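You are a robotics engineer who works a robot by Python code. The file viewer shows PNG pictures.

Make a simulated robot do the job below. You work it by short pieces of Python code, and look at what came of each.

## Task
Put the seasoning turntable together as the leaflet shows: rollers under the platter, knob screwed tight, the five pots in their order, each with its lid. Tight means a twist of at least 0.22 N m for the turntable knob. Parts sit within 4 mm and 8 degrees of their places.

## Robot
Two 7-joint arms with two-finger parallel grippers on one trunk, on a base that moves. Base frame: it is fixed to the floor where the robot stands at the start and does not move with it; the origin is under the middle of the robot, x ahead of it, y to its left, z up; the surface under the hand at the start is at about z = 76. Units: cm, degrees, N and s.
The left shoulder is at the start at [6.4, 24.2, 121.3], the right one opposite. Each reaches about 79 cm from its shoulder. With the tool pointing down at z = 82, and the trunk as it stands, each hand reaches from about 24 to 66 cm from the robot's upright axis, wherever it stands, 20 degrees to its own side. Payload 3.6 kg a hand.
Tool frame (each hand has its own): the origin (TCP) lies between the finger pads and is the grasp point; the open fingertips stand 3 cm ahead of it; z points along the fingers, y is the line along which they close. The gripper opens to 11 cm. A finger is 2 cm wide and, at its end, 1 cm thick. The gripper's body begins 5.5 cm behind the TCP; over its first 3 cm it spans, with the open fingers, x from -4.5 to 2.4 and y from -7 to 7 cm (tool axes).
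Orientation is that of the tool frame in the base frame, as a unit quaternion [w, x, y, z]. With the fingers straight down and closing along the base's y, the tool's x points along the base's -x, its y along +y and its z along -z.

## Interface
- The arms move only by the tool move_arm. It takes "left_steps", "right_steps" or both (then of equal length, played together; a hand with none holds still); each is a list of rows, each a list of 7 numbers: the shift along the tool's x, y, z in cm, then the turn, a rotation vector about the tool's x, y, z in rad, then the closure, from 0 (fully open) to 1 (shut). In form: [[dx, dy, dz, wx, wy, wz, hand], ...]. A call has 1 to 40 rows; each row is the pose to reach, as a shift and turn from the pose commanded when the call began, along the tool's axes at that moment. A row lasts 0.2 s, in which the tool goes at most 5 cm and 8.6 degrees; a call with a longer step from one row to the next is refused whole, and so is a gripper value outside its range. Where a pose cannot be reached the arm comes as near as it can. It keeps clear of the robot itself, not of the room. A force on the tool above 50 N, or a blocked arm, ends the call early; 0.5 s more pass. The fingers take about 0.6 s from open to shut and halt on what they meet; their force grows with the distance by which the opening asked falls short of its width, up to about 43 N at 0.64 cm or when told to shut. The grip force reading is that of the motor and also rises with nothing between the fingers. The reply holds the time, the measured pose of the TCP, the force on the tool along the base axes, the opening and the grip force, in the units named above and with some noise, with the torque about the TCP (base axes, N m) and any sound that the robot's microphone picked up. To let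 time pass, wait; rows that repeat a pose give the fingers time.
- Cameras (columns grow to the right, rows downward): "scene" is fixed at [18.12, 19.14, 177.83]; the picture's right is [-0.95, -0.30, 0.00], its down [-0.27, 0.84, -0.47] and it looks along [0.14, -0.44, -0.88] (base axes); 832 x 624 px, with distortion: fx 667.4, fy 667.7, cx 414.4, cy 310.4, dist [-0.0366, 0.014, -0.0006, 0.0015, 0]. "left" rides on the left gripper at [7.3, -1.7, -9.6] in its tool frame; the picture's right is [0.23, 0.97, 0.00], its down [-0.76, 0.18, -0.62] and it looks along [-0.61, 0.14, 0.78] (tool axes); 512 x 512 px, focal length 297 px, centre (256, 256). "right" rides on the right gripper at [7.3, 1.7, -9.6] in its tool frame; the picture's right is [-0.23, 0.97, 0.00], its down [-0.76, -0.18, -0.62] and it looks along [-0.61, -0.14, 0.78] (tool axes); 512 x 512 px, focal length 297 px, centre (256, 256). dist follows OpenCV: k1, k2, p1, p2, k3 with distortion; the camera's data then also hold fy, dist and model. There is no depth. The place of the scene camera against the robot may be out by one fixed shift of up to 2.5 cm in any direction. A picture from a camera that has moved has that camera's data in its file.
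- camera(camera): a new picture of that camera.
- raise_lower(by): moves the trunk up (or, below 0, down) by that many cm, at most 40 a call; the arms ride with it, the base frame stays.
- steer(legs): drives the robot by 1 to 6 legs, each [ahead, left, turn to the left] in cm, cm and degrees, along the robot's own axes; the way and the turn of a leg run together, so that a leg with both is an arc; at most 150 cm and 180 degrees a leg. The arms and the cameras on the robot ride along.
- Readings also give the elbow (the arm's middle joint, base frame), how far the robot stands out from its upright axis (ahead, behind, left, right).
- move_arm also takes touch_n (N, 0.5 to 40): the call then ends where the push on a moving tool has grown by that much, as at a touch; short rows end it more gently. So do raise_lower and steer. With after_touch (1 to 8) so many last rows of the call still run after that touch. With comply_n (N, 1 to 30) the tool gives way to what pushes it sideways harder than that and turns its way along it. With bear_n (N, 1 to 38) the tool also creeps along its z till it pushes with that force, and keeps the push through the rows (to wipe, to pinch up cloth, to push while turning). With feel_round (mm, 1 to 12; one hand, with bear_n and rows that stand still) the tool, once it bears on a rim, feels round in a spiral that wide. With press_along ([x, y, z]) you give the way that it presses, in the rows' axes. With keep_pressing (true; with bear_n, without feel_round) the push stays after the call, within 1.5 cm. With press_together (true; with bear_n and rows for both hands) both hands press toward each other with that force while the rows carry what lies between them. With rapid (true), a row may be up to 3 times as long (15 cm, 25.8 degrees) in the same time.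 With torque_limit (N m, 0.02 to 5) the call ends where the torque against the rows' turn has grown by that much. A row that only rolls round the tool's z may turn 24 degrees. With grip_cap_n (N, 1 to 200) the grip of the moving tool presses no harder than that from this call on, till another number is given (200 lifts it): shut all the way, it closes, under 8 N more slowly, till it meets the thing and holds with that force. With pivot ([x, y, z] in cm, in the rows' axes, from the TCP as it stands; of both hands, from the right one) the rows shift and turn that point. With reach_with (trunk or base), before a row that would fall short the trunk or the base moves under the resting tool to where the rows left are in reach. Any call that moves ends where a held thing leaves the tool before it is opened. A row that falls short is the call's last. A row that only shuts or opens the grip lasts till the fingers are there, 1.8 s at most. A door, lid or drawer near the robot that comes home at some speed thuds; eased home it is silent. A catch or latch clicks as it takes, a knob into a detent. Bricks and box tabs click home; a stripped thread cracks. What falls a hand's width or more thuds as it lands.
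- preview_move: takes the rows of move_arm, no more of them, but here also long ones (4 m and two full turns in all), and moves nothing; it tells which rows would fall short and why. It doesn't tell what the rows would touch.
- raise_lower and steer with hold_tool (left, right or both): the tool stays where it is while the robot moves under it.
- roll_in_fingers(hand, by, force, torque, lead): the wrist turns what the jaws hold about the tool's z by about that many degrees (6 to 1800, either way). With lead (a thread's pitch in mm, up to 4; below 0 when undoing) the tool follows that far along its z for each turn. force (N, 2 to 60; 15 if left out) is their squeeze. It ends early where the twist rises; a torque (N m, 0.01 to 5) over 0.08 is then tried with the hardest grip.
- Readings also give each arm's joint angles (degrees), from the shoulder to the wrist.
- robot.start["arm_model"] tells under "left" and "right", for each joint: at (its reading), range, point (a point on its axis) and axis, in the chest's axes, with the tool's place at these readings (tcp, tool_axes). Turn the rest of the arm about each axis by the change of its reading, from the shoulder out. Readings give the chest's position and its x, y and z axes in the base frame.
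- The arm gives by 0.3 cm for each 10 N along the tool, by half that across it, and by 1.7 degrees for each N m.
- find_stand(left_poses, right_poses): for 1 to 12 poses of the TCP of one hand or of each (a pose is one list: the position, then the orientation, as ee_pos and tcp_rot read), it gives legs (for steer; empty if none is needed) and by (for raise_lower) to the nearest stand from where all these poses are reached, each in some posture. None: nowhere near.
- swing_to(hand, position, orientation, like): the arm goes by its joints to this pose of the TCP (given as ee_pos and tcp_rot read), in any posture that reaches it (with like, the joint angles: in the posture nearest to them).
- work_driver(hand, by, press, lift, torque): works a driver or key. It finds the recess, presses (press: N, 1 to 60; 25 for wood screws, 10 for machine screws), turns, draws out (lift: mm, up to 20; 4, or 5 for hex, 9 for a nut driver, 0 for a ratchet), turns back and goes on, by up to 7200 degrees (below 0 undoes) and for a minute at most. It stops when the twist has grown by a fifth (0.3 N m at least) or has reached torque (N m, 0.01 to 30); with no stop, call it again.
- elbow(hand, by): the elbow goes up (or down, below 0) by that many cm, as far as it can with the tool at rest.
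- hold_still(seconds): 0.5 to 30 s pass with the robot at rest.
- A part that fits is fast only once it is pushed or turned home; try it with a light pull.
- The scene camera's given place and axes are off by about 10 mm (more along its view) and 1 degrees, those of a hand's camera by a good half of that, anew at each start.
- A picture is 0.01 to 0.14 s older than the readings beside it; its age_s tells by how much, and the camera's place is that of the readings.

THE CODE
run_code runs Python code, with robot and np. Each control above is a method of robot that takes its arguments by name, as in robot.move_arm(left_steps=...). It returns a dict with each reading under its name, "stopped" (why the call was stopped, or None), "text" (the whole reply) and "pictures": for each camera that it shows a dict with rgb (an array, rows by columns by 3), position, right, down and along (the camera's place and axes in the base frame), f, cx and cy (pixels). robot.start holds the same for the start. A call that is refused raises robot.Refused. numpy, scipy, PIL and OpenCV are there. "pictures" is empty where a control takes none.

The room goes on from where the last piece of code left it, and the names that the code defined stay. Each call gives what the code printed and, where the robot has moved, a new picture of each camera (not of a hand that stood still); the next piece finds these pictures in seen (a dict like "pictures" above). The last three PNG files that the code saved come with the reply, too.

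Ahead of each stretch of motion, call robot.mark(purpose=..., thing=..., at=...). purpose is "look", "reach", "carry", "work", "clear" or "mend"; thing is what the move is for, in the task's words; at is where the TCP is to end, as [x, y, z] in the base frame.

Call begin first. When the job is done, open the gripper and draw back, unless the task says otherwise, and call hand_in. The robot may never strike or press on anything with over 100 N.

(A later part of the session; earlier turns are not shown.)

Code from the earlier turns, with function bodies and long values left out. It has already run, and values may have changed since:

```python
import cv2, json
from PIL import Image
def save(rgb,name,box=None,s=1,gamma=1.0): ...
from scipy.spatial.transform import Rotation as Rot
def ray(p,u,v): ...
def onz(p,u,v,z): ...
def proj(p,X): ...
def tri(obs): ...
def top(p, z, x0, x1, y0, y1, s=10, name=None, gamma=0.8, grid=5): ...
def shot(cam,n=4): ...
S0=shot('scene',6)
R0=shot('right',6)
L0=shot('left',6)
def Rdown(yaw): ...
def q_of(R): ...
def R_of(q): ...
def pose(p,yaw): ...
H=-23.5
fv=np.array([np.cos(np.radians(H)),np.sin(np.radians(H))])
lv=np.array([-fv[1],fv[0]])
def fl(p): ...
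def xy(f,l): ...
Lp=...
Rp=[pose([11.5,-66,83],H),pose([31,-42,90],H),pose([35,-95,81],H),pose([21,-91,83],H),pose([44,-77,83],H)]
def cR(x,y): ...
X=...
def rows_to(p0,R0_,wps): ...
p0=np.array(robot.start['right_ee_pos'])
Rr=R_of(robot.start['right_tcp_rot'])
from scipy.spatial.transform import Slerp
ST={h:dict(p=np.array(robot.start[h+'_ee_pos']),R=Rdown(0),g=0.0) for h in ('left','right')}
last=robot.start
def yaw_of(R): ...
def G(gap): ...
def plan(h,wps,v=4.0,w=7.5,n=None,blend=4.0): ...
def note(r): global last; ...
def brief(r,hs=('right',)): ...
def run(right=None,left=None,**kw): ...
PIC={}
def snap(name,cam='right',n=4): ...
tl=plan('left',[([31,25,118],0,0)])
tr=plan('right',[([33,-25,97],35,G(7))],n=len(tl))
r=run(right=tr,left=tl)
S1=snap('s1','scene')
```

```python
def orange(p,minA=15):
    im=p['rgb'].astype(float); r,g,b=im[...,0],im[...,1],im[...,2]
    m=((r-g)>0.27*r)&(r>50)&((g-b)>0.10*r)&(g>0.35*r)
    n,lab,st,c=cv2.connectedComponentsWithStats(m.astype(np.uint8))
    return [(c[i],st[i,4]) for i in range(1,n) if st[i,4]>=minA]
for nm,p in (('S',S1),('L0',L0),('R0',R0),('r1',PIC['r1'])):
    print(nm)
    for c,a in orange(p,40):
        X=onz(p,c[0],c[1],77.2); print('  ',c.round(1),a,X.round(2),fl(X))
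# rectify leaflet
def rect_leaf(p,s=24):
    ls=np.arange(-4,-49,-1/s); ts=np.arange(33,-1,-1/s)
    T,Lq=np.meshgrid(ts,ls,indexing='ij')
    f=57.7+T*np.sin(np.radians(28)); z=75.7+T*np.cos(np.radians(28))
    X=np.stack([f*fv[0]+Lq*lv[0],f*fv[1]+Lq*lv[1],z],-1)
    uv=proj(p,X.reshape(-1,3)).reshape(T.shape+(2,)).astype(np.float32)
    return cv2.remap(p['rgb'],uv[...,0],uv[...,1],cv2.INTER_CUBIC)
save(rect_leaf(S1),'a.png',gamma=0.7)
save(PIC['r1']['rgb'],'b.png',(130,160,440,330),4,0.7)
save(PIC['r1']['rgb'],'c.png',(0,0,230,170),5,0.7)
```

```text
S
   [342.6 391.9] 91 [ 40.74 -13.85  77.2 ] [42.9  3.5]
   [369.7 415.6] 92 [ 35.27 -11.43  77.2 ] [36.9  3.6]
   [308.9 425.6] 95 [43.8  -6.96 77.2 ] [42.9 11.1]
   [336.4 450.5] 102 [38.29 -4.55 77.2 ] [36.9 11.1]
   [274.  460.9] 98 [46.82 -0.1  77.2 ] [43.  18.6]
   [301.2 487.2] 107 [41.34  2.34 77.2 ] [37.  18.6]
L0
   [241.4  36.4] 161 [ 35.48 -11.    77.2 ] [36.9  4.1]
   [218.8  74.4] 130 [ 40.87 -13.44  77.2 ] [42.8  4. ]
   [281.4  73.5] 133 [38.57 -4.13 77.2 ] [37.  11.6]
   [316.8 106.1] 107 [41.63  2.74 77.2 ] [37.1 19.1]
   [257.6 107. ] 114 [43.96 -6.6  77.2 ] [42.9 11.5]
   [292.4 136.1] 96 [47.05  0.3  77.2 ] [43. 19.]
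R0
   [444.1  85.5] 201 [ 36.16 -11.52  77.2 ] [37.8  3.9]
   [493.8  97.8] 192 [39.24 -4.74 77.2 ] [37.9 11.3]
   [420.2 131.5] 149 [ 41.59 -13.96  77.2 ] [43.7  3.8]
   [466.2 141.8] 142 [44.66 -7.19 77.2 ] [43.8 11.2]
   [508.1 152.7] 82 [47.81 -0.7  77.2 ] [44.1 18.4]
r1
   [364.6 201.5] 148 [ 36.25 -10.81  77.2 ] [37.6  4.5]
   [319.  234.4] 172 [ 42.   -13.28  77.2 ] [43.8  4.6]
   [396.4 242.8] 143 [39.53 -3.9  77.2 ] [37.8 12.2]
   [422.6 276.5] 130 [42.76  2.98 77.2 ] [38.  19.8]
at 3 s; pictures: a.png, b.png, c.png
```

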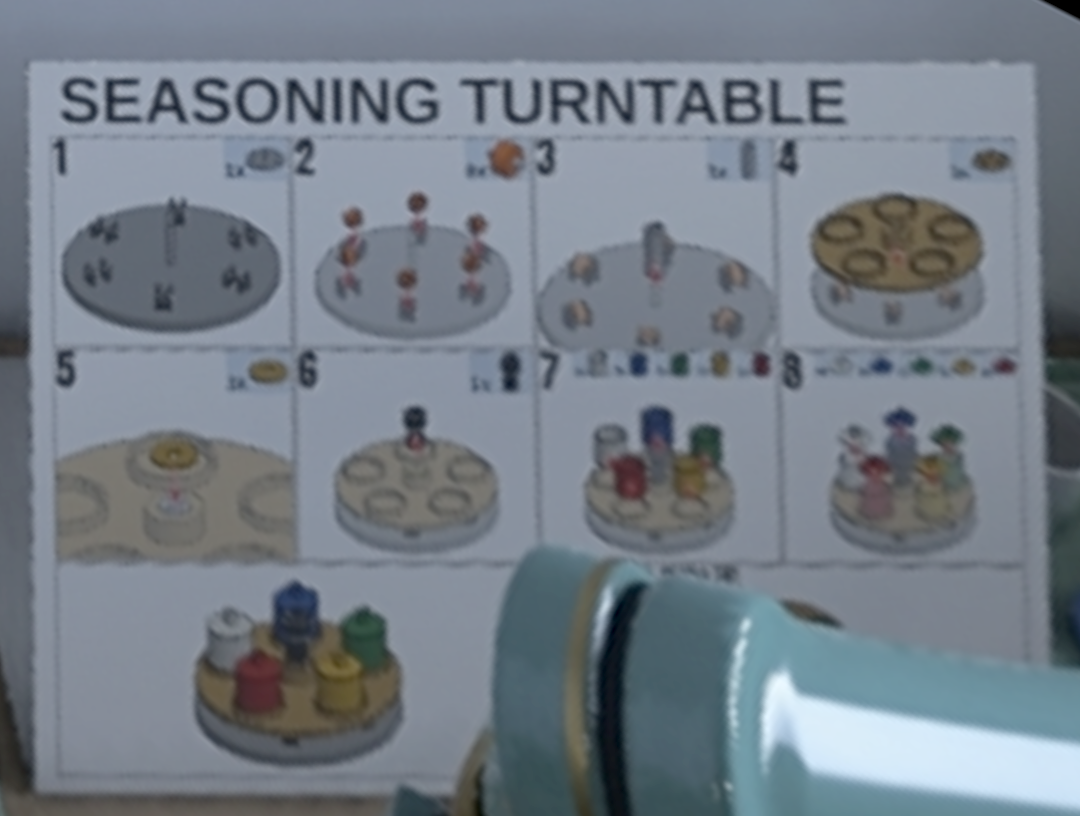

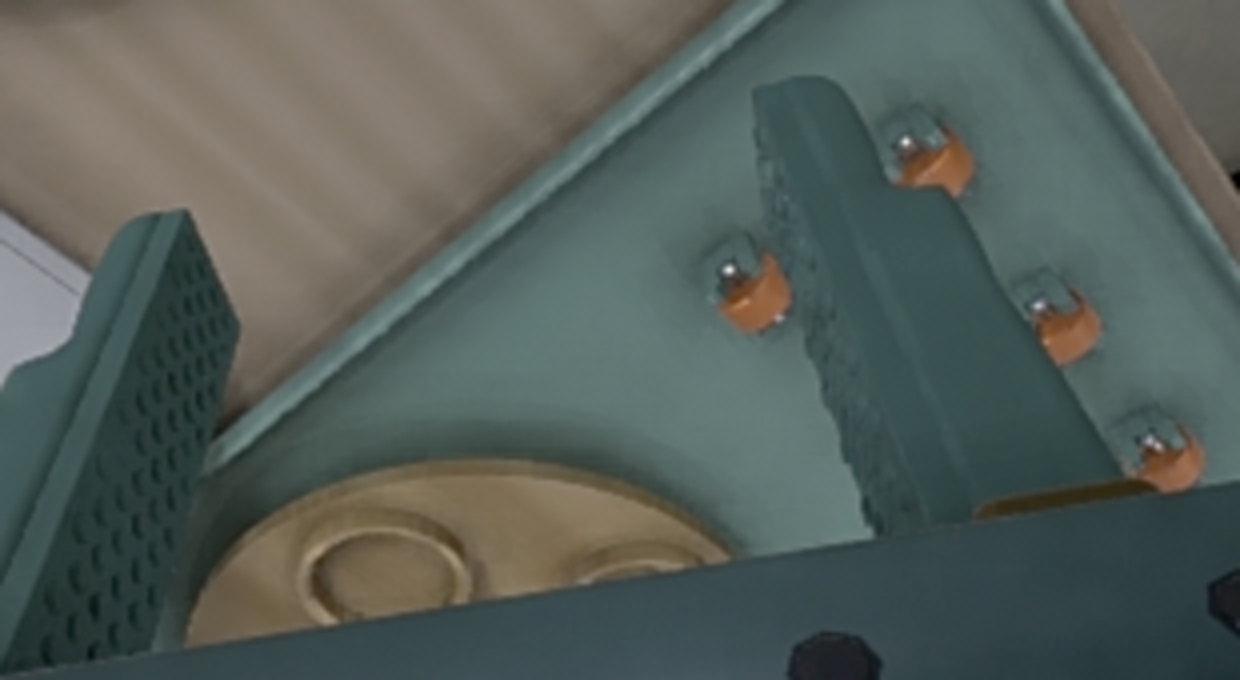

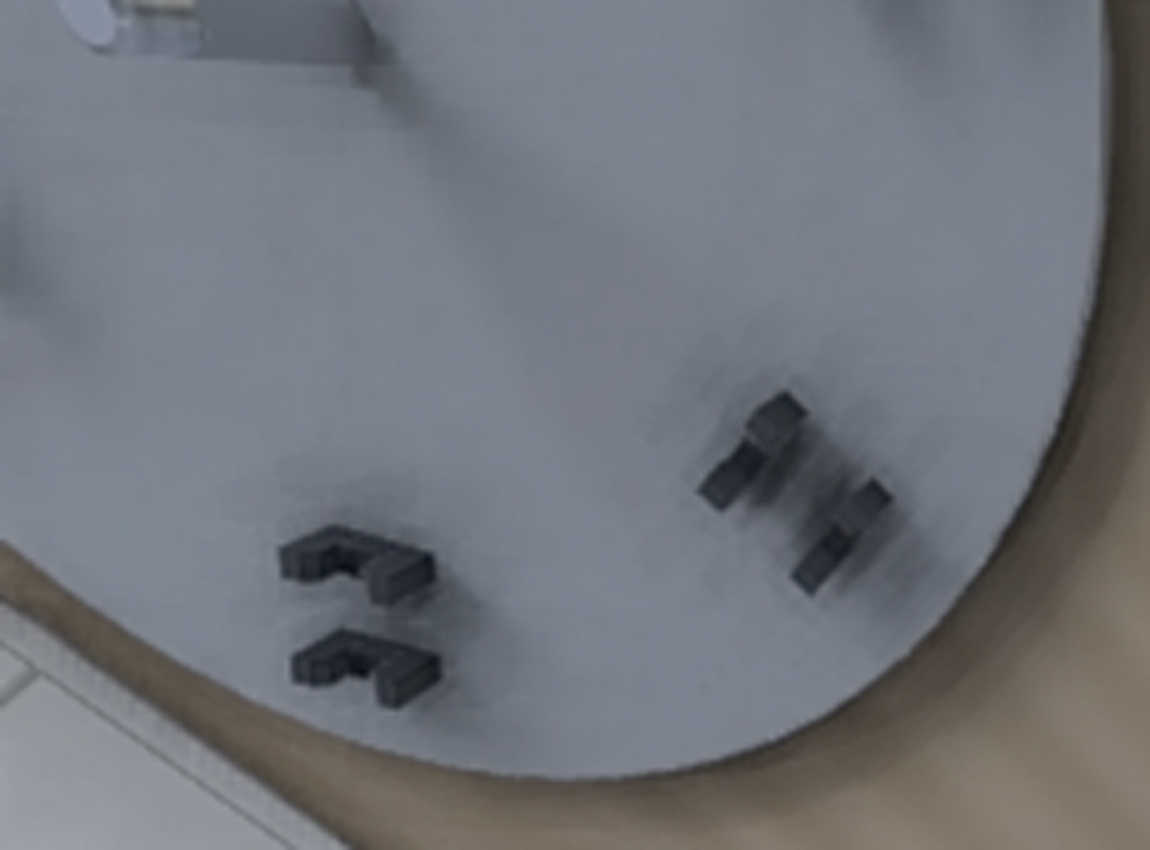

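```python
H=-24.0
fv=np.array([np.cos(np.radians(H)),np.sin(np.radians(H))]); lv=np.array([-fv[1],fv[0]])
r=run(plan('right',[([35.5,-12,87],66,G(3.8)),([35.7,-11.2,84.5],66,None)]))
p=snap('r2',n=6); save(p['rgb'],'a.png',(130,60,400,340),4,0.7)
```

```text
right t 4.4 p [35.83, -11.13, 84.72] cmd [ 35.7 -11.2  84.5] yaw 65.9 zax [0. 0.] F [-0.8, 0.6, 0.5] M [0.03, -0.02, 0.02] gap 3.81 gf 0.0 stop: None
  | right joints allow a turn about the tool's z of: [120.0, -230.0]
at 4 s; pictures: scene, right, a.png
```

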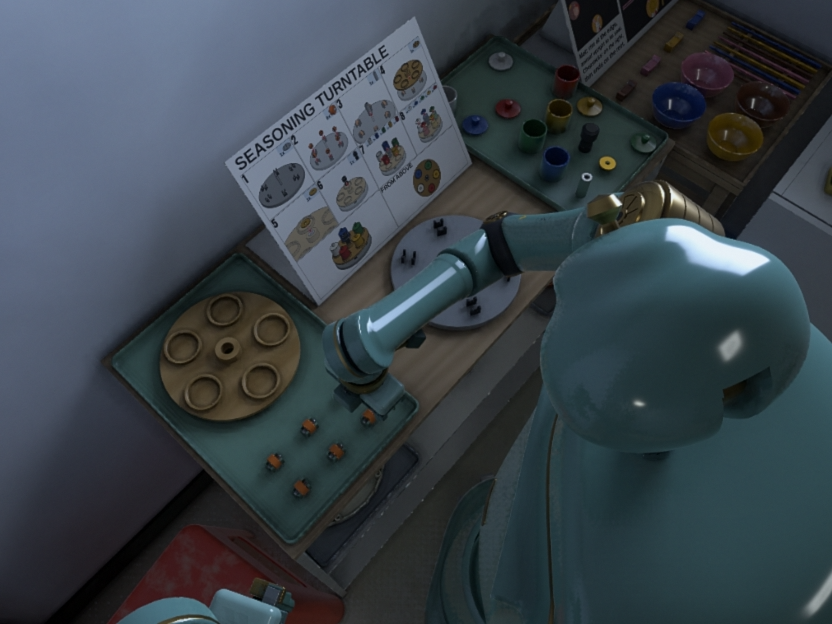

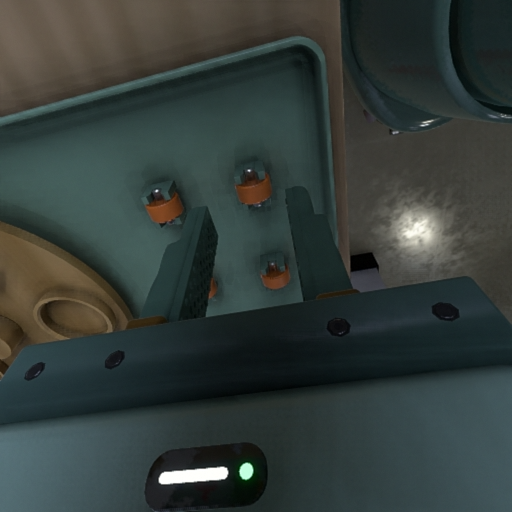

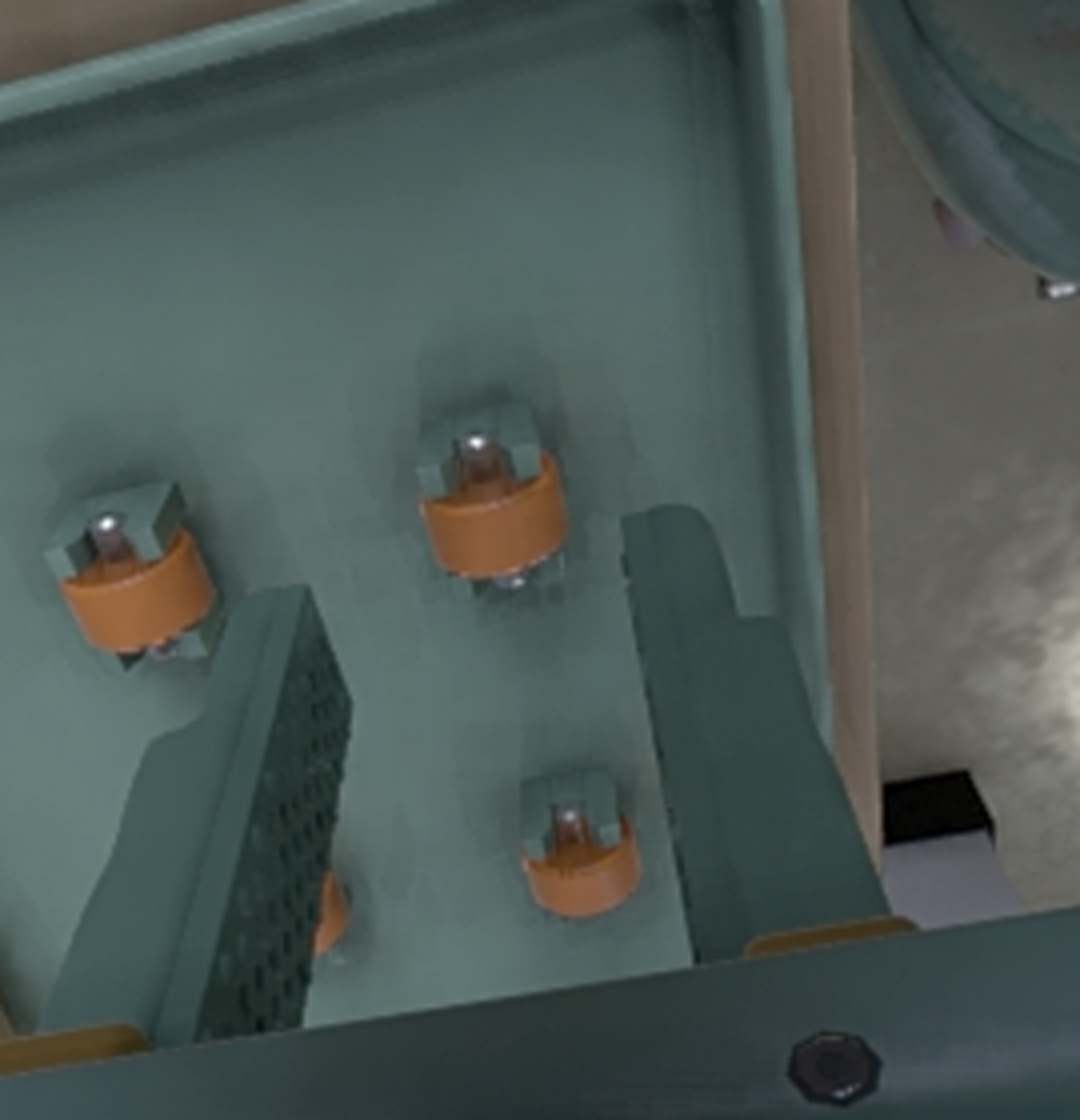

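```python
def zoom(p,c,half=16,s=12,gamma=0.7,marks=None,norm=True):
    u0,v0=int(round(c[0]))-half,int(round(c[1]))-half
    M=np.array([[1/s,0,u0],[0,1/s,v0]],np.float32)   # zoom px (x,y) -> u=u0+x/s
    im=cv2.warpAffine(p['rgb'],M,(2*half*s,2*half*s),flags=cv2.INTER_CUBIC|cv2.WARP_INVERSE_MAP).astype(float)
    if norm:
        lo,hi=np.percentile(im,0.2),np.percentile(im,99.5); im=np.clip((im-lo*0.7)/(hi-lo*0.7),0,1)*255
    im=(255*(im/255.)**gamma).astype(np.uint8).copy()
    for u in range(u0,u0+2*half):
        if u%5==0: cv2.line(im,((u-u0)*s,0),((u-u0)*s,6),(255,255,0),1)
        if u%10==0: cv2.putText(im,str(u),((u-u0)*s-12,18),0,0.4,(255,255,0),1)
    for v in range(v0,v0+2*half):
        if v%5==0: cv2.line(im,(0,(v-v0)*s),(6,(v-v0)*s),(255,255,0),1)
        if v%10==0: cv2.putText(im,str(v),(8,(v-v0)*s+4),0,0.4,(255,255,0),1)
    if marks is not None:
        for m in np.atleast_2d(marks): cv2.drawMarker(im,(int(round((m[0]-u0)*s)),int(round((m[1]-v0)*s))),(255,0,0),cv2.MARKER_CROSS,7,1)
    return im
def sheet(ims,cols,name):
    h,w=ims[0].shape[:2]; rows=-(-len(ims)//cols); out=np.zeros((rows*h,cols*w,3),np.uint8)
    for i,im in enumerate(ims): out[(i//cols)*h:(i//cols)*h+h,(i%cols)*w:(i%cols)*w+w]=im
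    Image.fromarray(out).save(name)
ims=[]
for sgn in (-1,1):
  for k in ('r0','r1','r2'):
    p=PIC[k]; X=np.array([[1,sgn*p['gap']/2,3],[-1,sgn*p['gap']/2,3]])@p['tR'].T+p['tp']; uv=proj(p,X)
    print(k,sgn,uv.round(1).tolist(), 'origin',int(round(uv.mean(0)[0]))-25,int(round(uv.mean(0)[1]))-25)
    ims.append(zoom(p,uv.mean(0),25,8,marks=uv))
sheet(ims,3,'a.png')
for k in ('r0','r1','r2'):
    p=PIC[k]; print((p['tR'].T@(p['position']-p['tp'])).round(3),(p['tR'].T@p['right']).round(4),(p['tR'].T@p['along']).round(4))
Image.fromarray(zoom(PIC['r2'],(253,183),32,16)).save('b.png')
```

```text
r0 -1 [[141.9, 218.8], [159.1, 250.2]] origin 125 209
r1 -1 [[182.8, 210.2], [197.1, 242.8]] origin 165 201
r2 -1 [[210.0, 206.4], [222.3, 239.6]] origin 191 198
r0 1 [[372.0, 170.6], [371.5, 209.6]] origin 347 165
r1 1 [[328.2, 179.5], [331.4, 216.8]] origin 305 173
r2 1 [[288.7, 189.9], [295.0, 225.7]] origin 267 183
[ 7.2    1.759 -9.557] [-0.2259  0.9741  0.0039] [-0.6064 -0.1438  0.7821]
[ 7.238  1.571 -9.625] [-0.2252  0.9743 -0.0013] [-0.6071 -0.1394  0.7821]
[ 7.325  1.808 -9.62 ] [-2.242e-01  9.745e-01 -2.000e-04] [-0.6067 -0.1395  0.7826]
at 4 s; pictures: a.png, b.png
```

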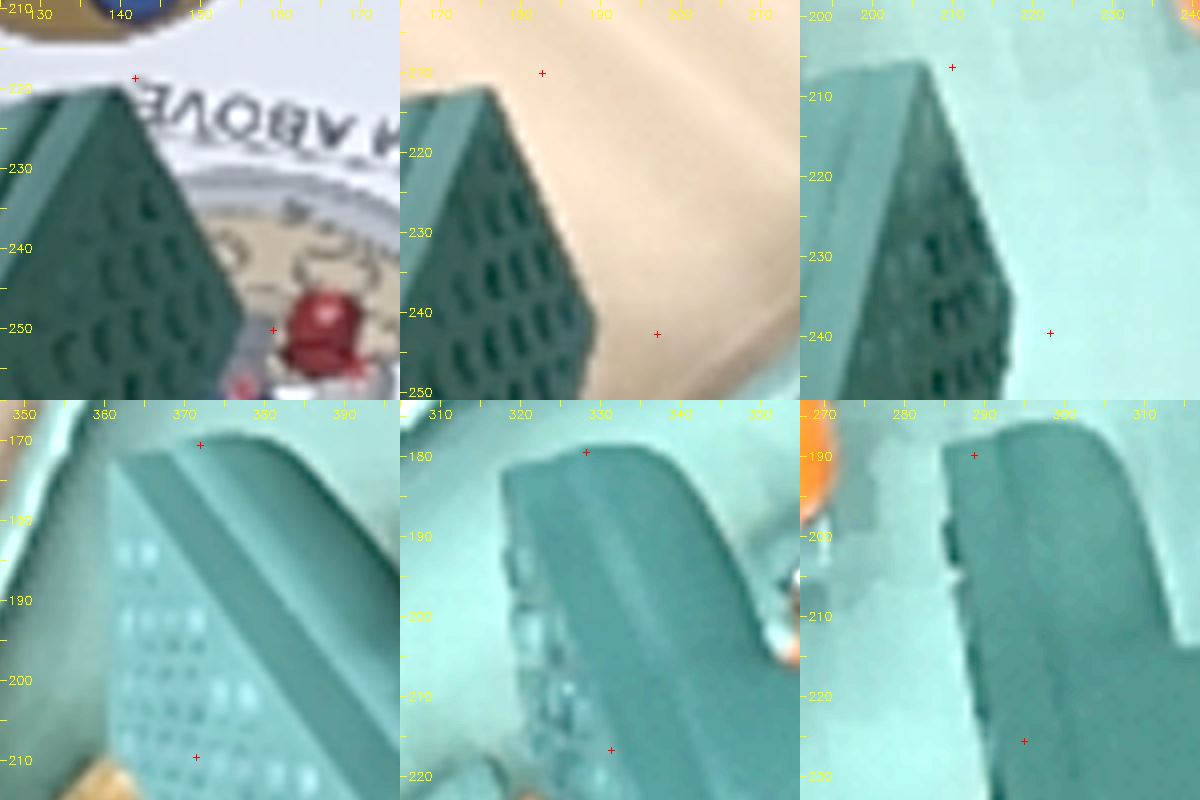

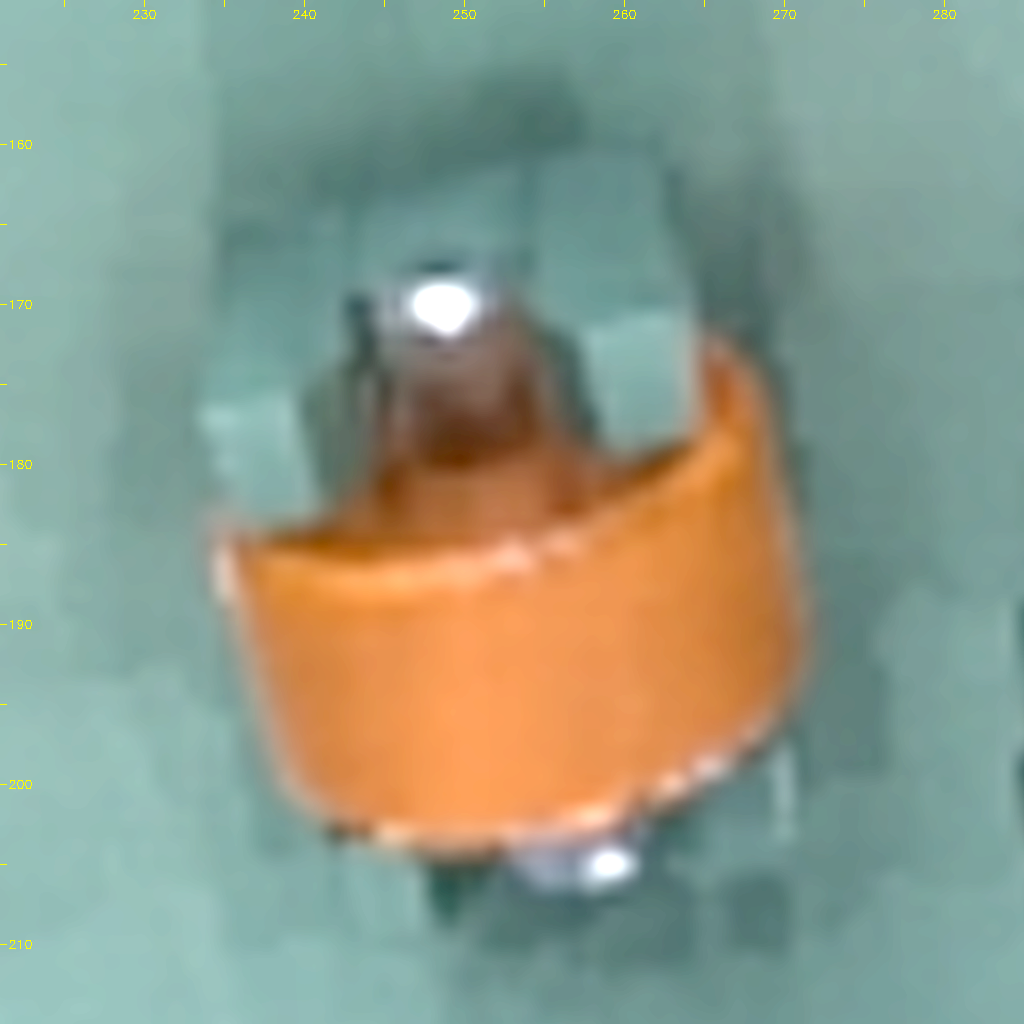

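```python
from scipy.optimize import least_squares
from scipy.spatial import ConvexHull
from scipy import ndimage as ndi
def camR(p):
    M=np.stack([p['right'],p['down'],p['along']],1); U,_,Vt=np.linalg.svd(M); return U@Vt
def mount():
    ps=[p for k,p in PIC.items() if 'tp' in p and k[0]=='r']
    m=np.mean([p['tR'].T@(p['position']-p['tp']) for p in ps]+[np.array([7.3,1.7,-9.6])]*3,0)
    Rm=Rot.from_matrix([p['tR'].T@camR(p) for p in ps]).mean().as_matrix()
    return m,Rm
MT,MR=mount(); print(MT,MR)
def tool_of(p):
    R=camR(p)@MR.T; return p['position']-R@MT,R
def cal(p,c=None):
    c=CAL if c is None else c
    R=camR(p); q=dict(p); q['position']=p['position']+R@c[:3]; R2=R@Rot.from_rotvec(np.radians(c[3:6])).as_matrix()
    q['right'],q['down'],q['along']=R2.T; return q
def contour(F,level,box=None,up=4):
    """sub-pixel level crossings of field F"""
    D=F-level; pts=[]
    a,b=D[:,:-1],D[:,1:]; v,u=np.nonzero(a*b<0); pts.append(np.stack([u+a[v,u]/(a[v,u]-b[v,u]),v],1))
    a,b=D[:-1],D[1:]; v,u=np.nonzero(a*b<0); pts.append(np.stack([u,v+a[v,u]/(a[v,u]-b[v,u])],1))
    return np.concatenate(pts)
def sd_hull(uv,pts):
    e=ConvexHull(uv).equations; return (pts@e[:,:2].T+e[:,2]).max(1)
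def cyl(c,ax,r,w,n=48):
    ax=np.array(ax,float); ax/=np.linalg.norm(ax); a=np.cross(ax,[0.3,0.1,1.] if abs(ax[2])<0.9 else [1.,0,0]); a/=np.linalg.norm(a); b=np.cross(ax,a)
    t=np.linspace(0,2*np.pi,n,endpoint=False); ring=r*(np.cos(t)[:,None]*a+np.sin(t)[:,None]*b)
    return np.r_[c+ring+ax*w/2,c+ring-ax*w/2]
def wheel_pts(p,X,rad=1.7):
    q=cal(p); c=proj(q,X)[0]; d=(X-q['position'])@q['along']; rr=rad*p['f']/d*1.25+2
    im=p['rgb'].astype(float); F=im[...,0]-0.5*(im[...,1]+im[...,2])
    vv,uu=np.mgrid[:512,:512]; m=np.hypot(uu-c[0],vv-c[1])<rr
    if m.sum()<20: return np.zeros((0,2))
    hi=np.percentile(F[m&(F>15)],50) if (m&(F>15)).sum()>10 else 60; lo=np.median(F[m&(F<0)])
    pts=contour(F,(hi*0.9+lo)/2); return pts[np.hypot(*(pts-c).T)<rr]
def uvec(a): return np.array([np.cos(np.radians(a)),np.sin(np.radians(a)),0])
def roller_xyz(g,i):
    return np.array(g[:3])+6.0*(i%2)*uvec(g[3])+7.5*(i//2)*uvec(g[3]+90)
# fork: f=[a half length,t thickness,c centre offset,h height,s slot half,b slot floor,s2 mouth half,hc chamfer start]
def fork_parts(C,ang,f):
    a,t,c,h,s,b,s2,hc=f; e=uvec(ang); n=uvec(ang+90); z=np.array([0,0,1.]); out=[]
    for sg in (-1,1):
        for prof in ([(-a,0),(a,0),(a,b),(-a,b)],[(a,0),(a,h),(s2,h),(s,hc),(s,0)],[(-a,0),(-a,h),(-s2,h),(-s,hc),(-s,0)]):
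            out.append(np.array([C+e*(sg*c+k*t/2)+n*y+z*zz for y,zz in prof for k in (-1,1)]))
    return out
def fork_c(d,k): return np.array(d[:3])+d[4]*uvec(d[3]+60*k)
def fork_pts(p,C,rad=2.1):
    q=cal(p); X=C+[0,0,0.6]; c=proj(q,X)[0]; d=(X-q['position'])@q['along']; rr=rad*p['f']/d*1.2+3
    F=p['rgb'].astype(float).mean(2); vv,uu=np.mgrid[:512,:512]; m=np.hypot(uu-c[0],vv-c[1])<rr
    if m.sum()<50: return np.zeros((0,2))
    bg=ndi.grey_closing(F,size=(int(rr*0.55)|1,)*2)
    lo=np.percentile(F[m],6); hi=np.percentile(F[m],60)
    pts=contour(F,lo+0.42*(hi-lo)); return pts[np.hypot(*(pts-c).T)<rr]
CAL=np.array([0.25,0,-0.8,0,0,0.])
FING=[('r0',1,-1,140.0,220.0),('r0',-1,-1,155.8,249.2),('r1',1,-1,176.5,212.0),('r1',-1,-1,189.6,241.2),('r2',1,-1,206.5,205.7),('r2',-1,-1,217.8,235.2),('r0',1,1,360.5,172.2),('r0',-1,1,360.5,209.0),('r1',1,1,317.5,181.5),('r2',1,1,284.6,188.5)]
def fing_res(c,hw,off):
    out=[]
    for k,sx,sy,u,v in FING:
        p=PIC[k]; tp,tR=tool_of(p); gap={'r0':11.0,'r1':7.0,'r2':3.8}[k]
        out+=list(proj(cal(p,c),tp+tR@[sx*hw,sy*(gap/2+off),3])[0]-[u,v])
    return np.array(out)
s=least_squares(lambda x:np.r_[fing_res(x[:6],x[6],x[7])/0.3,x[:3]/0.6,x[3:6]/0.6,(x[6]-1)/0.05],np.r_[CAL,1,0.1]); print(s.x.round(3),(s.fun*0.3).round(2)); CAL=s.x[:6]
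GR=np.array([35.8,-11.2,77.0,-24]); DI=np.array([30.7,-41.5,77.0,4.5,8.6]); FK=np.array([0.9,0.5,0.95,1.4,0.35,0.7,0.6,1.0])
ims=[]
for k in ('r0','r1','r2'):
    p=PIC[k]; im=cv2.resize((255*(p['rgb'][:300]/255.)**0.7).astype(np.uint8),None,fx=2,fy=2,interpolation=cv2.INTER_CUBIC)
    for i in range(6):
        for u,v in proj(cal(p),cyl(roller_xyz(GR,i),uvec(66),1,1.2,16)): cv2.circle(im,(int(2*u+1),int(2*v+1)),0,(255,255,255))
        for part in fork_parts(fork_c(DI,i),DI[3]+60*i,FK):
            for u,v in proj(cal(p),part):
                if abs(u)<1e4 and abs(v)<1e4: cv2.circle(im,(int(2*u+1),int(2*v+1)),0,(255,0,0))
    ims.append(im)
sheet(ims[:2],1,'a.png'); sheet(ims[2:],1,'b.png')
```

```text
[ 7.27719984  1.70642664 -9.60021215] [[-2.25132945e-01 -7.62327288e-01 -6.06772003e-01]
 [ 9.74327710e-01 -1.75623183e-01 -1.40861676e-01]
 [ 8.19468701e-04 -6.22907379e-01  7.82295165e-01]]
[ 0.145  0.184 -0.69   0.093  0.647  0.307  0.962  0.081] [-0.06 -0.43  0.06 -0.67 -0.18 -0.18  0.28  0.6  -0.15 -0.28  0.09  1.06
 -0.12  0.4   0.21 -1.01  0.08  0.22 -0.16  0.28  0.07  0.09 -0.34  0.05
  0.32  0.15 -0.23]
at 4 s; pictures: a.png, b.png
```

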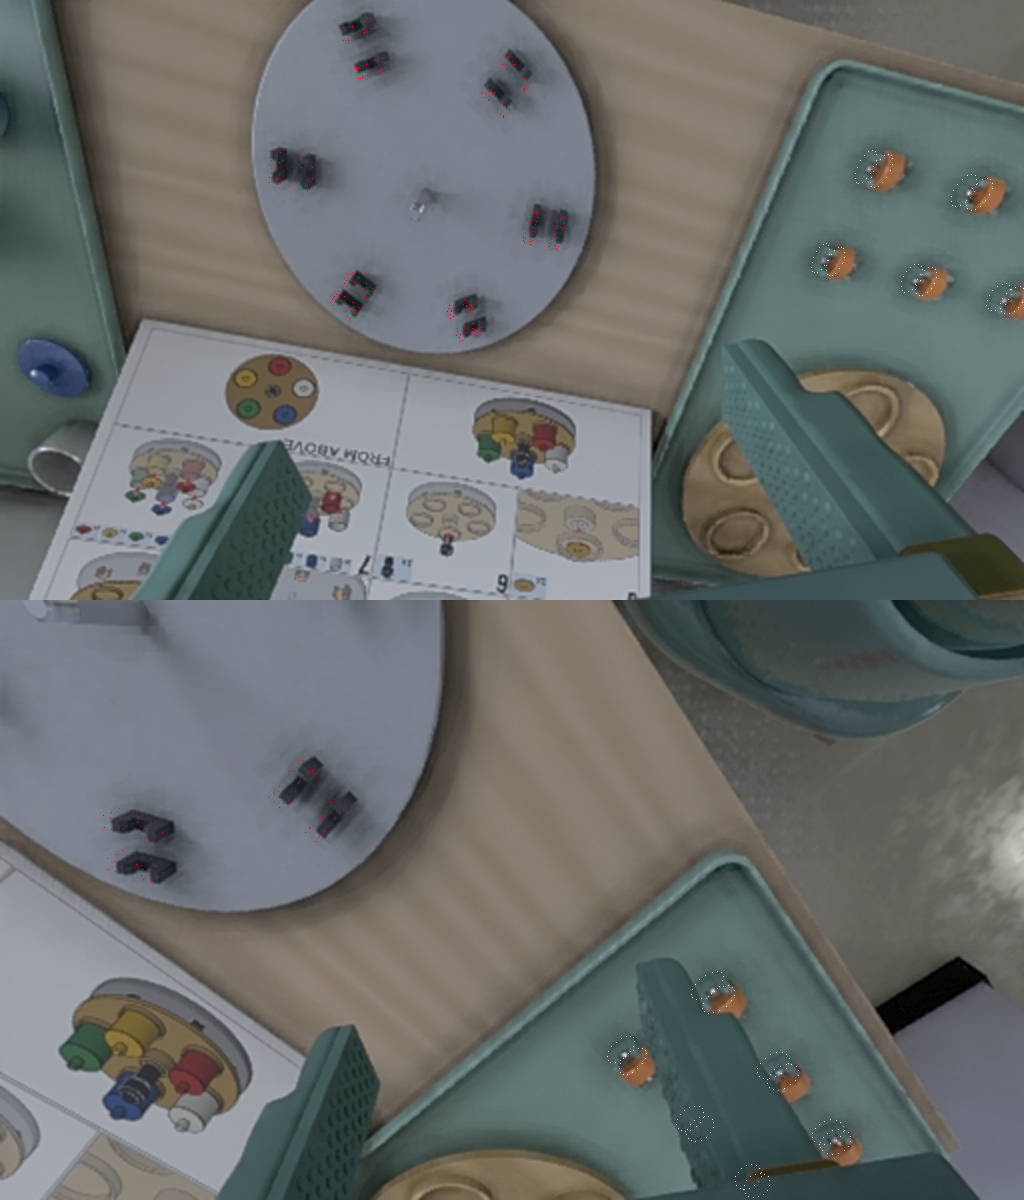

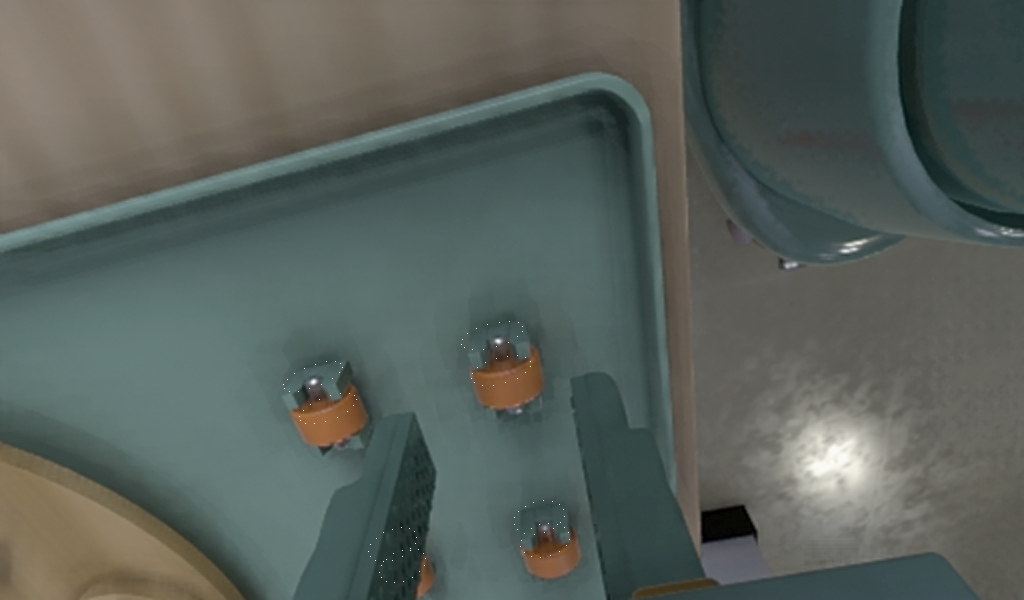

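```python
def wheel_obs(k,X,ang):
    p=PIC[k]; q=cal(p); pts=wheel_pts(p,X)
    if len(pts)<8: return pts
    ax=uvec(ang); ax=ax*np.sign((q['position']-X)@ax)
    c=proj(q,X)[0]; d=proj(q,X+ax*0.95+[0,0,-0.3])[0]-c; d/=np.linalg.norm(d)
    e=pts-c; e/=np.linalg.norm(e,axis=1)[:,None]
    keep=(e@d<0.25)&(sd_hull(pts,pts)>-0.6)
    return pts[keep]
def disc_obs(k,D,Rd,thr=6):
    p=PIC[k]; q=cal(p); F=ndi.gaussian_filter(p['rgb'][...,2].astype(float)-p['rgb'][...,0],0.6); out=[]
    I=ndi.gaussian_filter(p['rgb'][...,2].astype(float),0.6)
    for a in np.arange(0,360,4.):
        X=np.array(D[:3])+Rd*uvec(a); 
        if (X-q['position'])@q['along']<3: continue
        if (q['position']-X)@uvec(a)>0: continue
        c=proj(q,X)[0]
        if not(8<c[0]<504 and 8<c[1]<330-0.13*c[0]-6): continue
        t=proj(q,np.array(D[:3])+Rd*uvec(a+1))[0]-c; n=np.array([t[1],-t[0]]); n/=np.linalg.norm(n)
        if n@(proj(q,X+0.2*uvec(a))[0]-c)<0: n=-n
        s=np.arange(-7,7.01,0.25); pr=ndi.map_coordinates(I,[c[1]+s*n[1],c[0]+s*n[0]],order=1); g=-np.gradient(pr); i=g.argmax()
        f=ndi.map_coordinates(F,[c[1]+s*n[1],c[0]+s*n[0]],order=1)
        if 3<i<len(s)-4 and f[max(i-10,0)]>8 and f[min(i+12,len(s)-1)]<2:
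            w=np.clip(g[i-3:i+4]-0.5*g[i],0,None); out.append(c+n*(w@s[i-3:i+4]/w.sum()))
    return np.array(out).reshape(-1,2)
PERT={}
def calk(k,c=None,pe=None):
    c=CAL if c is None else c
    pe=PERT.get(k,np.zeros(6)) if pe is None else pe
    return cal(PIC[k],c+pe)
WR,WW,RD=1.0,1.2,11.5; FP=np.array([0.96,0.08])
def bundle(wobs,fobs,dobs,sp=0.04,sr=0.08,iters=2,extra=None):
    global CAL,GR,DI,FK,WR,WW,RD,FP
    keys=sorted(set([k for k,_ in wobs]+[k for k,_ in fobs]+list(dobs)))
    for it in range(iters):
        W=[(k,i,wheel_obs(k,roller_xyz(GR,i),GR[3]+90)) for k,i in wobs]
        Fo=[(k,i,fork_pts(PIC[k],fork_c(DI,i))) for k,i in fobs]
        Fo=[(k,i,pts[::max(1,len(pts)//90)]) for k,i,pts in Fo if len(pts)>10]
        Do=[(k,disc_obs(k,DI,RD)) for k in dobs]
        FK0=FK.copy()
        def res(x,parts=False):
            c,g,d,f,wr,ww,rd,fp=x[:6],x[6:10],x[10:15],x[15:23],x[23],x[24],x[25],x[26:28]; pe=x[28:].reshape(-1,6)
            Q={k:calk(k,c,pe[j]) for j,k in enumerate(keys)}; out=[];lab=[]
            for k,i,pts in W:
                if len(pts)>3: out.append(sd_hull(proj(Q[k],cyl(roller_xyz(g,i),uvec(g[3]+90),wr,ww,32)),pts)); lab.append((k,'w',i))
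            for k,i,pts in Fo:
                out.append(np.min([sd_hull(proj(Q[k],pp),pts) for pp in fork_parts(fork_c(d,i),d[3]+60*i,f)],0)); lab.append((k,'f',i))
            for k,pts in Do:
                if len(pts)>1:
                    X=onz(Q[k],pts[:,0],pts[:,1],d[2]); dist=np.linalg.norm(X-Q[k]['position'],axis=1)
                    out.append((np.hypot(*(X[:,:2]-d[:2]).T)-rd)*297/dist); lab.append((k,'d',0))
            if parts: return lab,out
            e=np.concatenate(out)/0.5; e=np.sign(e)*np.sqrt(np.log1p(e*e))*0.6
            return np.r_[e,fing_res(c,*fp)/0.5,c[:3]/0.6,c[3:]/0.6,(fp[0]-1)/0.05,(f-FK0)/0.3,(pe/[sp,sp,sp,sr,sr,sr]).ravel()]
        x0=np.r_[CAL,GR,DI,FK,WR,WW,RD,FP,np.concatenate([PERT.get(k,np.zeros(6)) for k in keys])]
        s=least_squares(res,x0,diff_step=None,x_scale=0.1,max_nfev=25); x=s.x
        CAL,GR,DI,FK,WR,WW,RD,FP=x[:6],x[6:10],x[10:15],x[15:23],x[23],x[24],x[25],x[26:28]
        for j,k in enumerate(keys): PERT[k]=x[28+6*j:34+6*j]
    sd=np.sqrt(np.diag(np.linalg.pinv(s.jac.T@s.jac)))
    np.set_printoptions(suppress=True,linewidth=160)
    print('CAL',CAL.round(3),sd[:6].round(2));print('GR',GR.round(2),sd[6:10].round(2));print('DI',DI.round(2),sd[10:15].round(2));print('FK',FK.round(2),'wheel',round(WR,3),round(WW,3),'RD',round(RD,2),FP.round(2))
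    for k in keys: print(k,PERT[k].round(2))
    print([(l,len(o),round(float(np.median(np.abs(o))),2)) for l,o in zip(*res(x,True))])
GR=np.array([36.0,-10.9,77.2,-24])
WOBS=[('r0',i) for i in range(4)]+[('r1',i) for i in (0,1,2,4)]+[('r2',i) for i in (0,1,2)]
FOBS=[('r0',i) for i in range(6)]+[('r1',0),('r1',1)]
import time; t=time.time(); bundle(WOBS,FOBS,['r0','r1'],iters=3); print(time.time()-t)
```

```text
CAL [ 0.141  0.221 -0.708  0.226  0.665  0.256] [0.03 0.03 0.08 0.12 0.11 0.09]
GR [ 35.88 -10.56  77.7  -24.13] [0.06 0.1  0.09 0.13]
DI [ 30.37 -41.03  77.23   5.88   8.52] [0.07 0.06 0.21 0.12 0.04]
FK [0.88 0.6  0.89 1.89 0.42 1.01 0.47 1.04] wheel 1.079 0.909 RD 11.48 [0.96 0.09]
r0 [ 0.   -0.    0.   -0.01  0.06 -0.03]
r1 [ 0.01 -0.02 -0.    0.06 -0.03  0.01]
r2 [-0.02  0.01 -0.01 -0.04 -0.02  0.  ]
[(('r0', 'w', 0), 44, 0.08), (('r0', 'w', 1), 38, 0.18), (('r0', 'w', 2), 45, 0.14), (('r0', 'w', 3), 37, 0.16), (('r1', 'w', 0), 36, 0.21), (('r1', 'w', 1), 44, 0.12), (('r1', 'w', 2), 45, 0.13), (('r1', 'w', 4), 43, 0.26), (('r2', 'w', 0), 78, 0.24), (('r2', 'w', 1), 79, 0.17), (('r2', 'w', 2), 64, 0.14), (('r0', 'f', 0), 144, 0.4), (('r0', 'f', 1), 117, 0.65), (('r0', 'f', 2), 148, 0.64), (('r0', 'f', 3), 154, 0.74), (('r0', 'f', 4), 104, 0.36), (('r0', 'f', 5), 118, 0.27), (('r1', 'f', 0), 107, 0.46), (('r1', 'f', 1), 94, 0.24), (('r0', 'd', 0), 72, 0.22), (('r1', 'd', 0), 25, 0.19)]
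41.48822999000549
at 4 s; pictures: none, as the robot has not moved
```

```python
def ov(k,X,half,s,curves,gamma=0.7,q=None):
    q=calk(k) if q is None else q; c=proj(q,X)[0]; im=zoom(PIC[k],c,half,s,gamma); u0,v0=int(round(c[0]))-half,int(round(c[1]))-half
    for cv,col in curves:
        uv=(proj(q,cv)-[u0,v0])*s; cv2.polylines(im,[np.round(uv*16).astype(np.int32)],True,col,1,cv2.LINE_AA,4)
    return im
def wheel_cv(X,ang,r=None,w=None,col=(255,0,255)):
    P_=cyl(X,uvec(ang),r or WR,w or WW); return [(P_[:48],col),(P_[48:],col)]
def fork_cv(C,ang,f=None,col=(255,0,0)):
    a,t,c,h,s,b,s2,hc=FK if f is None else f; e=uvec(ang); n=uvec(ang+90)
    prof=[(-a,0),(a,0),(a,h),(s2,h),(s,hc),(s,b),(-s,b),(-s,hc),(-s2,h),(-a,h)]
    return [(np.array([C+e*(sg*c+k*t/2)+n*y+[0,0,zz] for y,zz in prof]),col) for sg in (-1,1) for k in (-1,1)]
ims=[ov('r2',roller_xyz(GR,i),30,8,wheel_cv(roller_xyz(GR,i),GR[3]+90)) for i in (0,1)]+[ov('r1',fork_c(DI,i)+[0,0,1],30,8,fork_cv(fork_c(DI,i),DI[3]+60*i)) for i in (0,1)]
sheet(ims,2,'a.png')
```

```text
at 4 s; pictures: a.png
```

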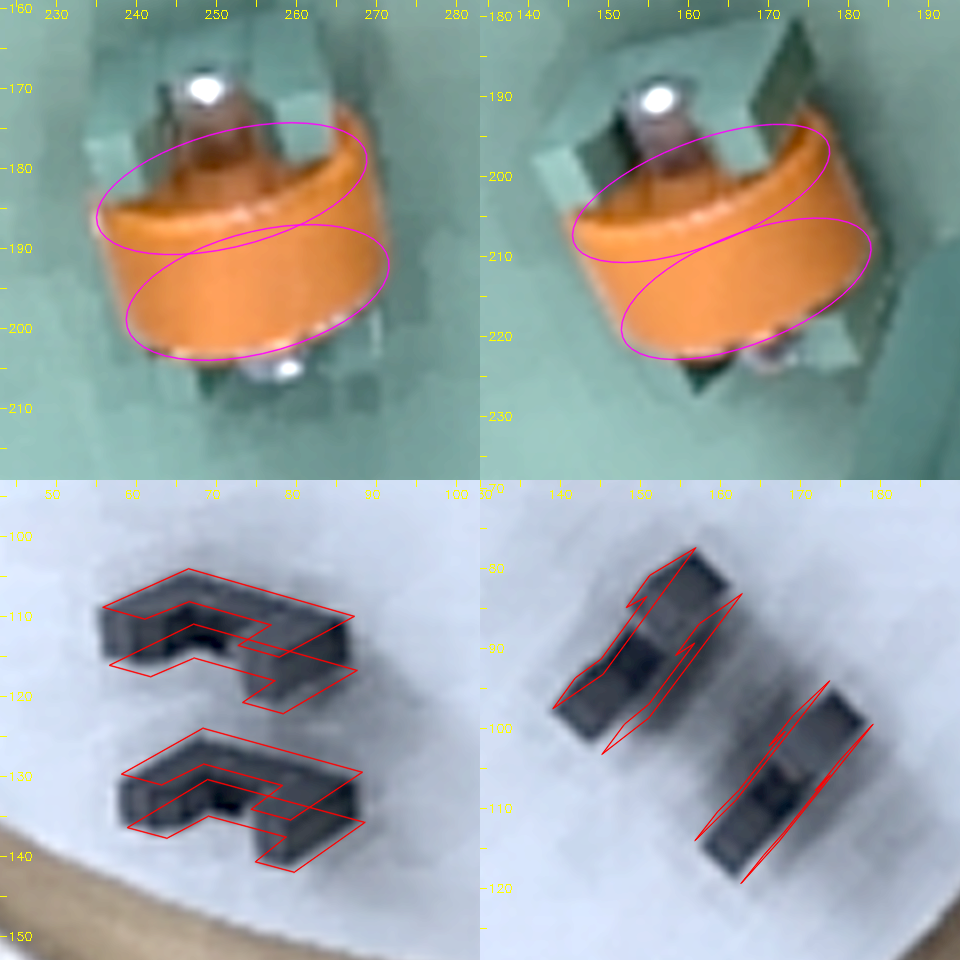

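```python
def now(cam='right'):
    p=last['pictures'].get(cam) or robot.camera(camera=cam)['pictures'][cam]
    return tool_of(p)
tp,tR=tool_of(PIC['r2']); print(tp.round(3),yaw_of(tR),tR[:,2].round(4),(tp-ST['right']['p']).round(2))
for k,c in (('r0',[31.12,-35.89,112.5]),('r1',[33,-25,97])): print(k,(tool_of(PIC[k])[0]-c).round(2),yaw_of(tool_of(PIC[k])[1]))
WR,WW=1.09,1.2
GR[:3]-=0.145*uvec(GR[3]+90)
tgt=roller_xyz(GR,0)+[0,0,2.55]; err=tp-ST['right']['p']
r=run(plan('right',[(tgt-err,65.9,None)],v=2.0))
p=snap('r3',n=6); tp,tR=tool_of(p); print(tgt.round(2),tp.round(2),yaw_of(tR))
X=roller_xyz(GR,0)
Image.fromarray(ov('r3',X,60,8,wheel_cv(X,GR[3]+90))).save('a.png')
```

```text
[ 35.701 -11.126  84.736] 65.96997663327406 [-0.0011  0.0002 -1.    ] [0.   0.07 0.24]
r0 [ 0.07  0.02 -0.04] -0.04678347123191304
r1 [ 0.14 -0.04 -0.09] 35.16105764278829
right t 5.6 p [35.98, -10.66, 79.96] cmd [ 35.82 -10.76  80.01] yaw 65.8 zax [0. 0.] F [0.0, -0.2, -0.7] M [-0.02, -0.01, 0.04] gap 3.81 gf 0.0 stop: None
  | right joints allow a turn about the tool's z of: [150.0, -210.0]
[ 35.82 -10.69  80.25] [ 35.88 -10.81  79.93] 65.87592192966125
at 6 s; pictures: scene, right, a.png
```

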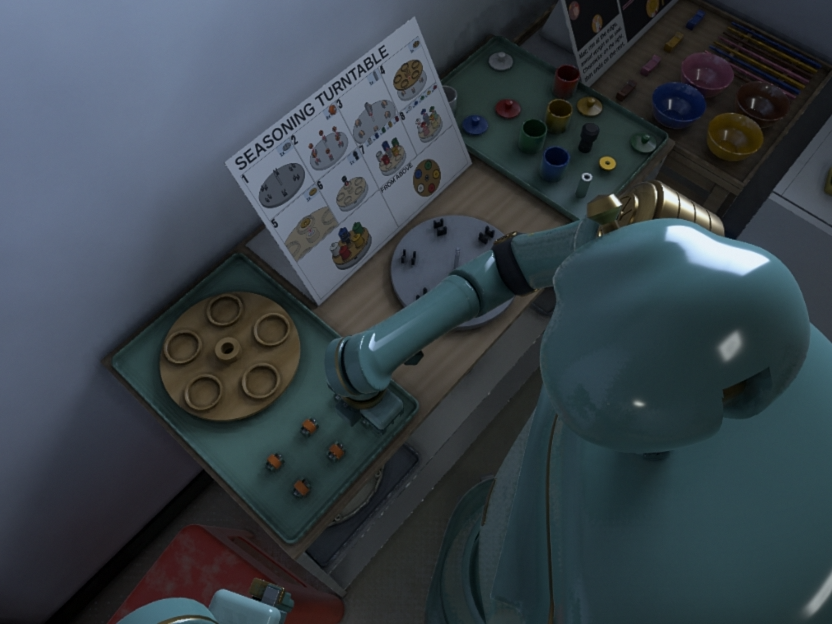

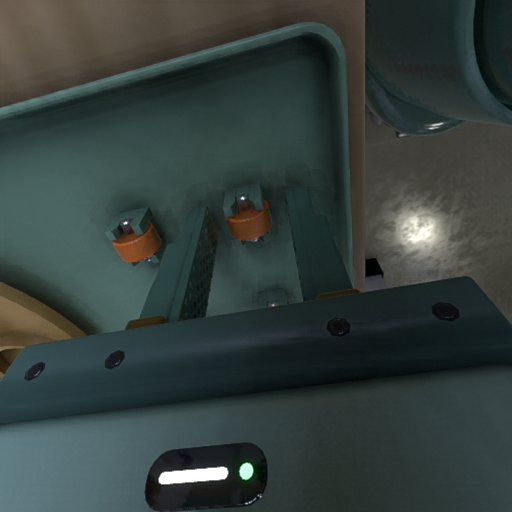

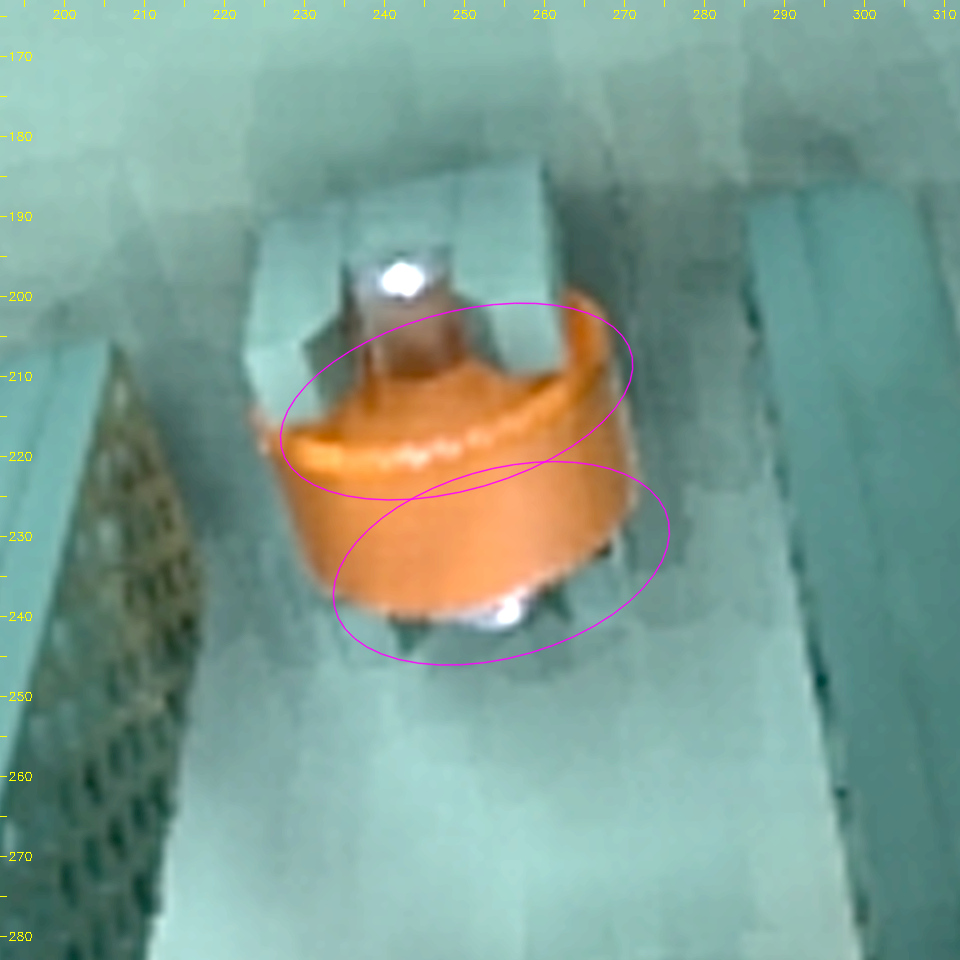

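```python
print('reply',last['pictures']['right']['position'],last['pictures']['right']['along'],last['pictures']['right']['age_s'])
print('seen',seen['right']['position'],seen['right']['along'])
for i in range(3):
    c=robot.camera(camera='right'); q=c['pictures']['right']; print(q['position'],q['along'],q['right'],q['age_s'],c['taken'])
print(last['text'])
def wheel_fit(k,X,ang,q=None,w=None,fit_r=False):
    q=calk(k) if q is None else q
    for it in range(2):
        pts=wheel_obs(k,X,ang)
        s=least_squares(lambda x:sd_hull(proj(q,cyl(x,uvec(ang),WR,WW)),pts),X,loss='cauchy',f_scale=0.5); X=s.x
    return X,np.median(np.abs(s.fun))
for k in ('r2','r3'):
    for i in (0,1):
        X,e=wheel_fit(k,roller_xyz(GR,i),66); tp,tR=tool_of(PIC[k]); print(k,i,X.round(2),fl(X),'tool',(tR.T@(X-tp)).round(2),round(e,2))
a=last['pictures']['right']['rgb'].astype(np.float32).mean(2); b=PIC['r3']['rgb'].astype(np.float32).mean(2)
print(cv2.phaseCorrelate(a[:200,:340],b[:200,:340]))
```

```text
Traceback (most recent call last):
  File "code14", line 1, in <module>
    print('reply',last['pictures']['right']['position'],last['pictures']['right']['along'],last['pictures']['right']['age_s'])
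                  ~~~~~~~~~~~~~~~~^^^^^^^^^
KeyError: 'right'
at 6 s; pictures: none, as the robot has not moved
```

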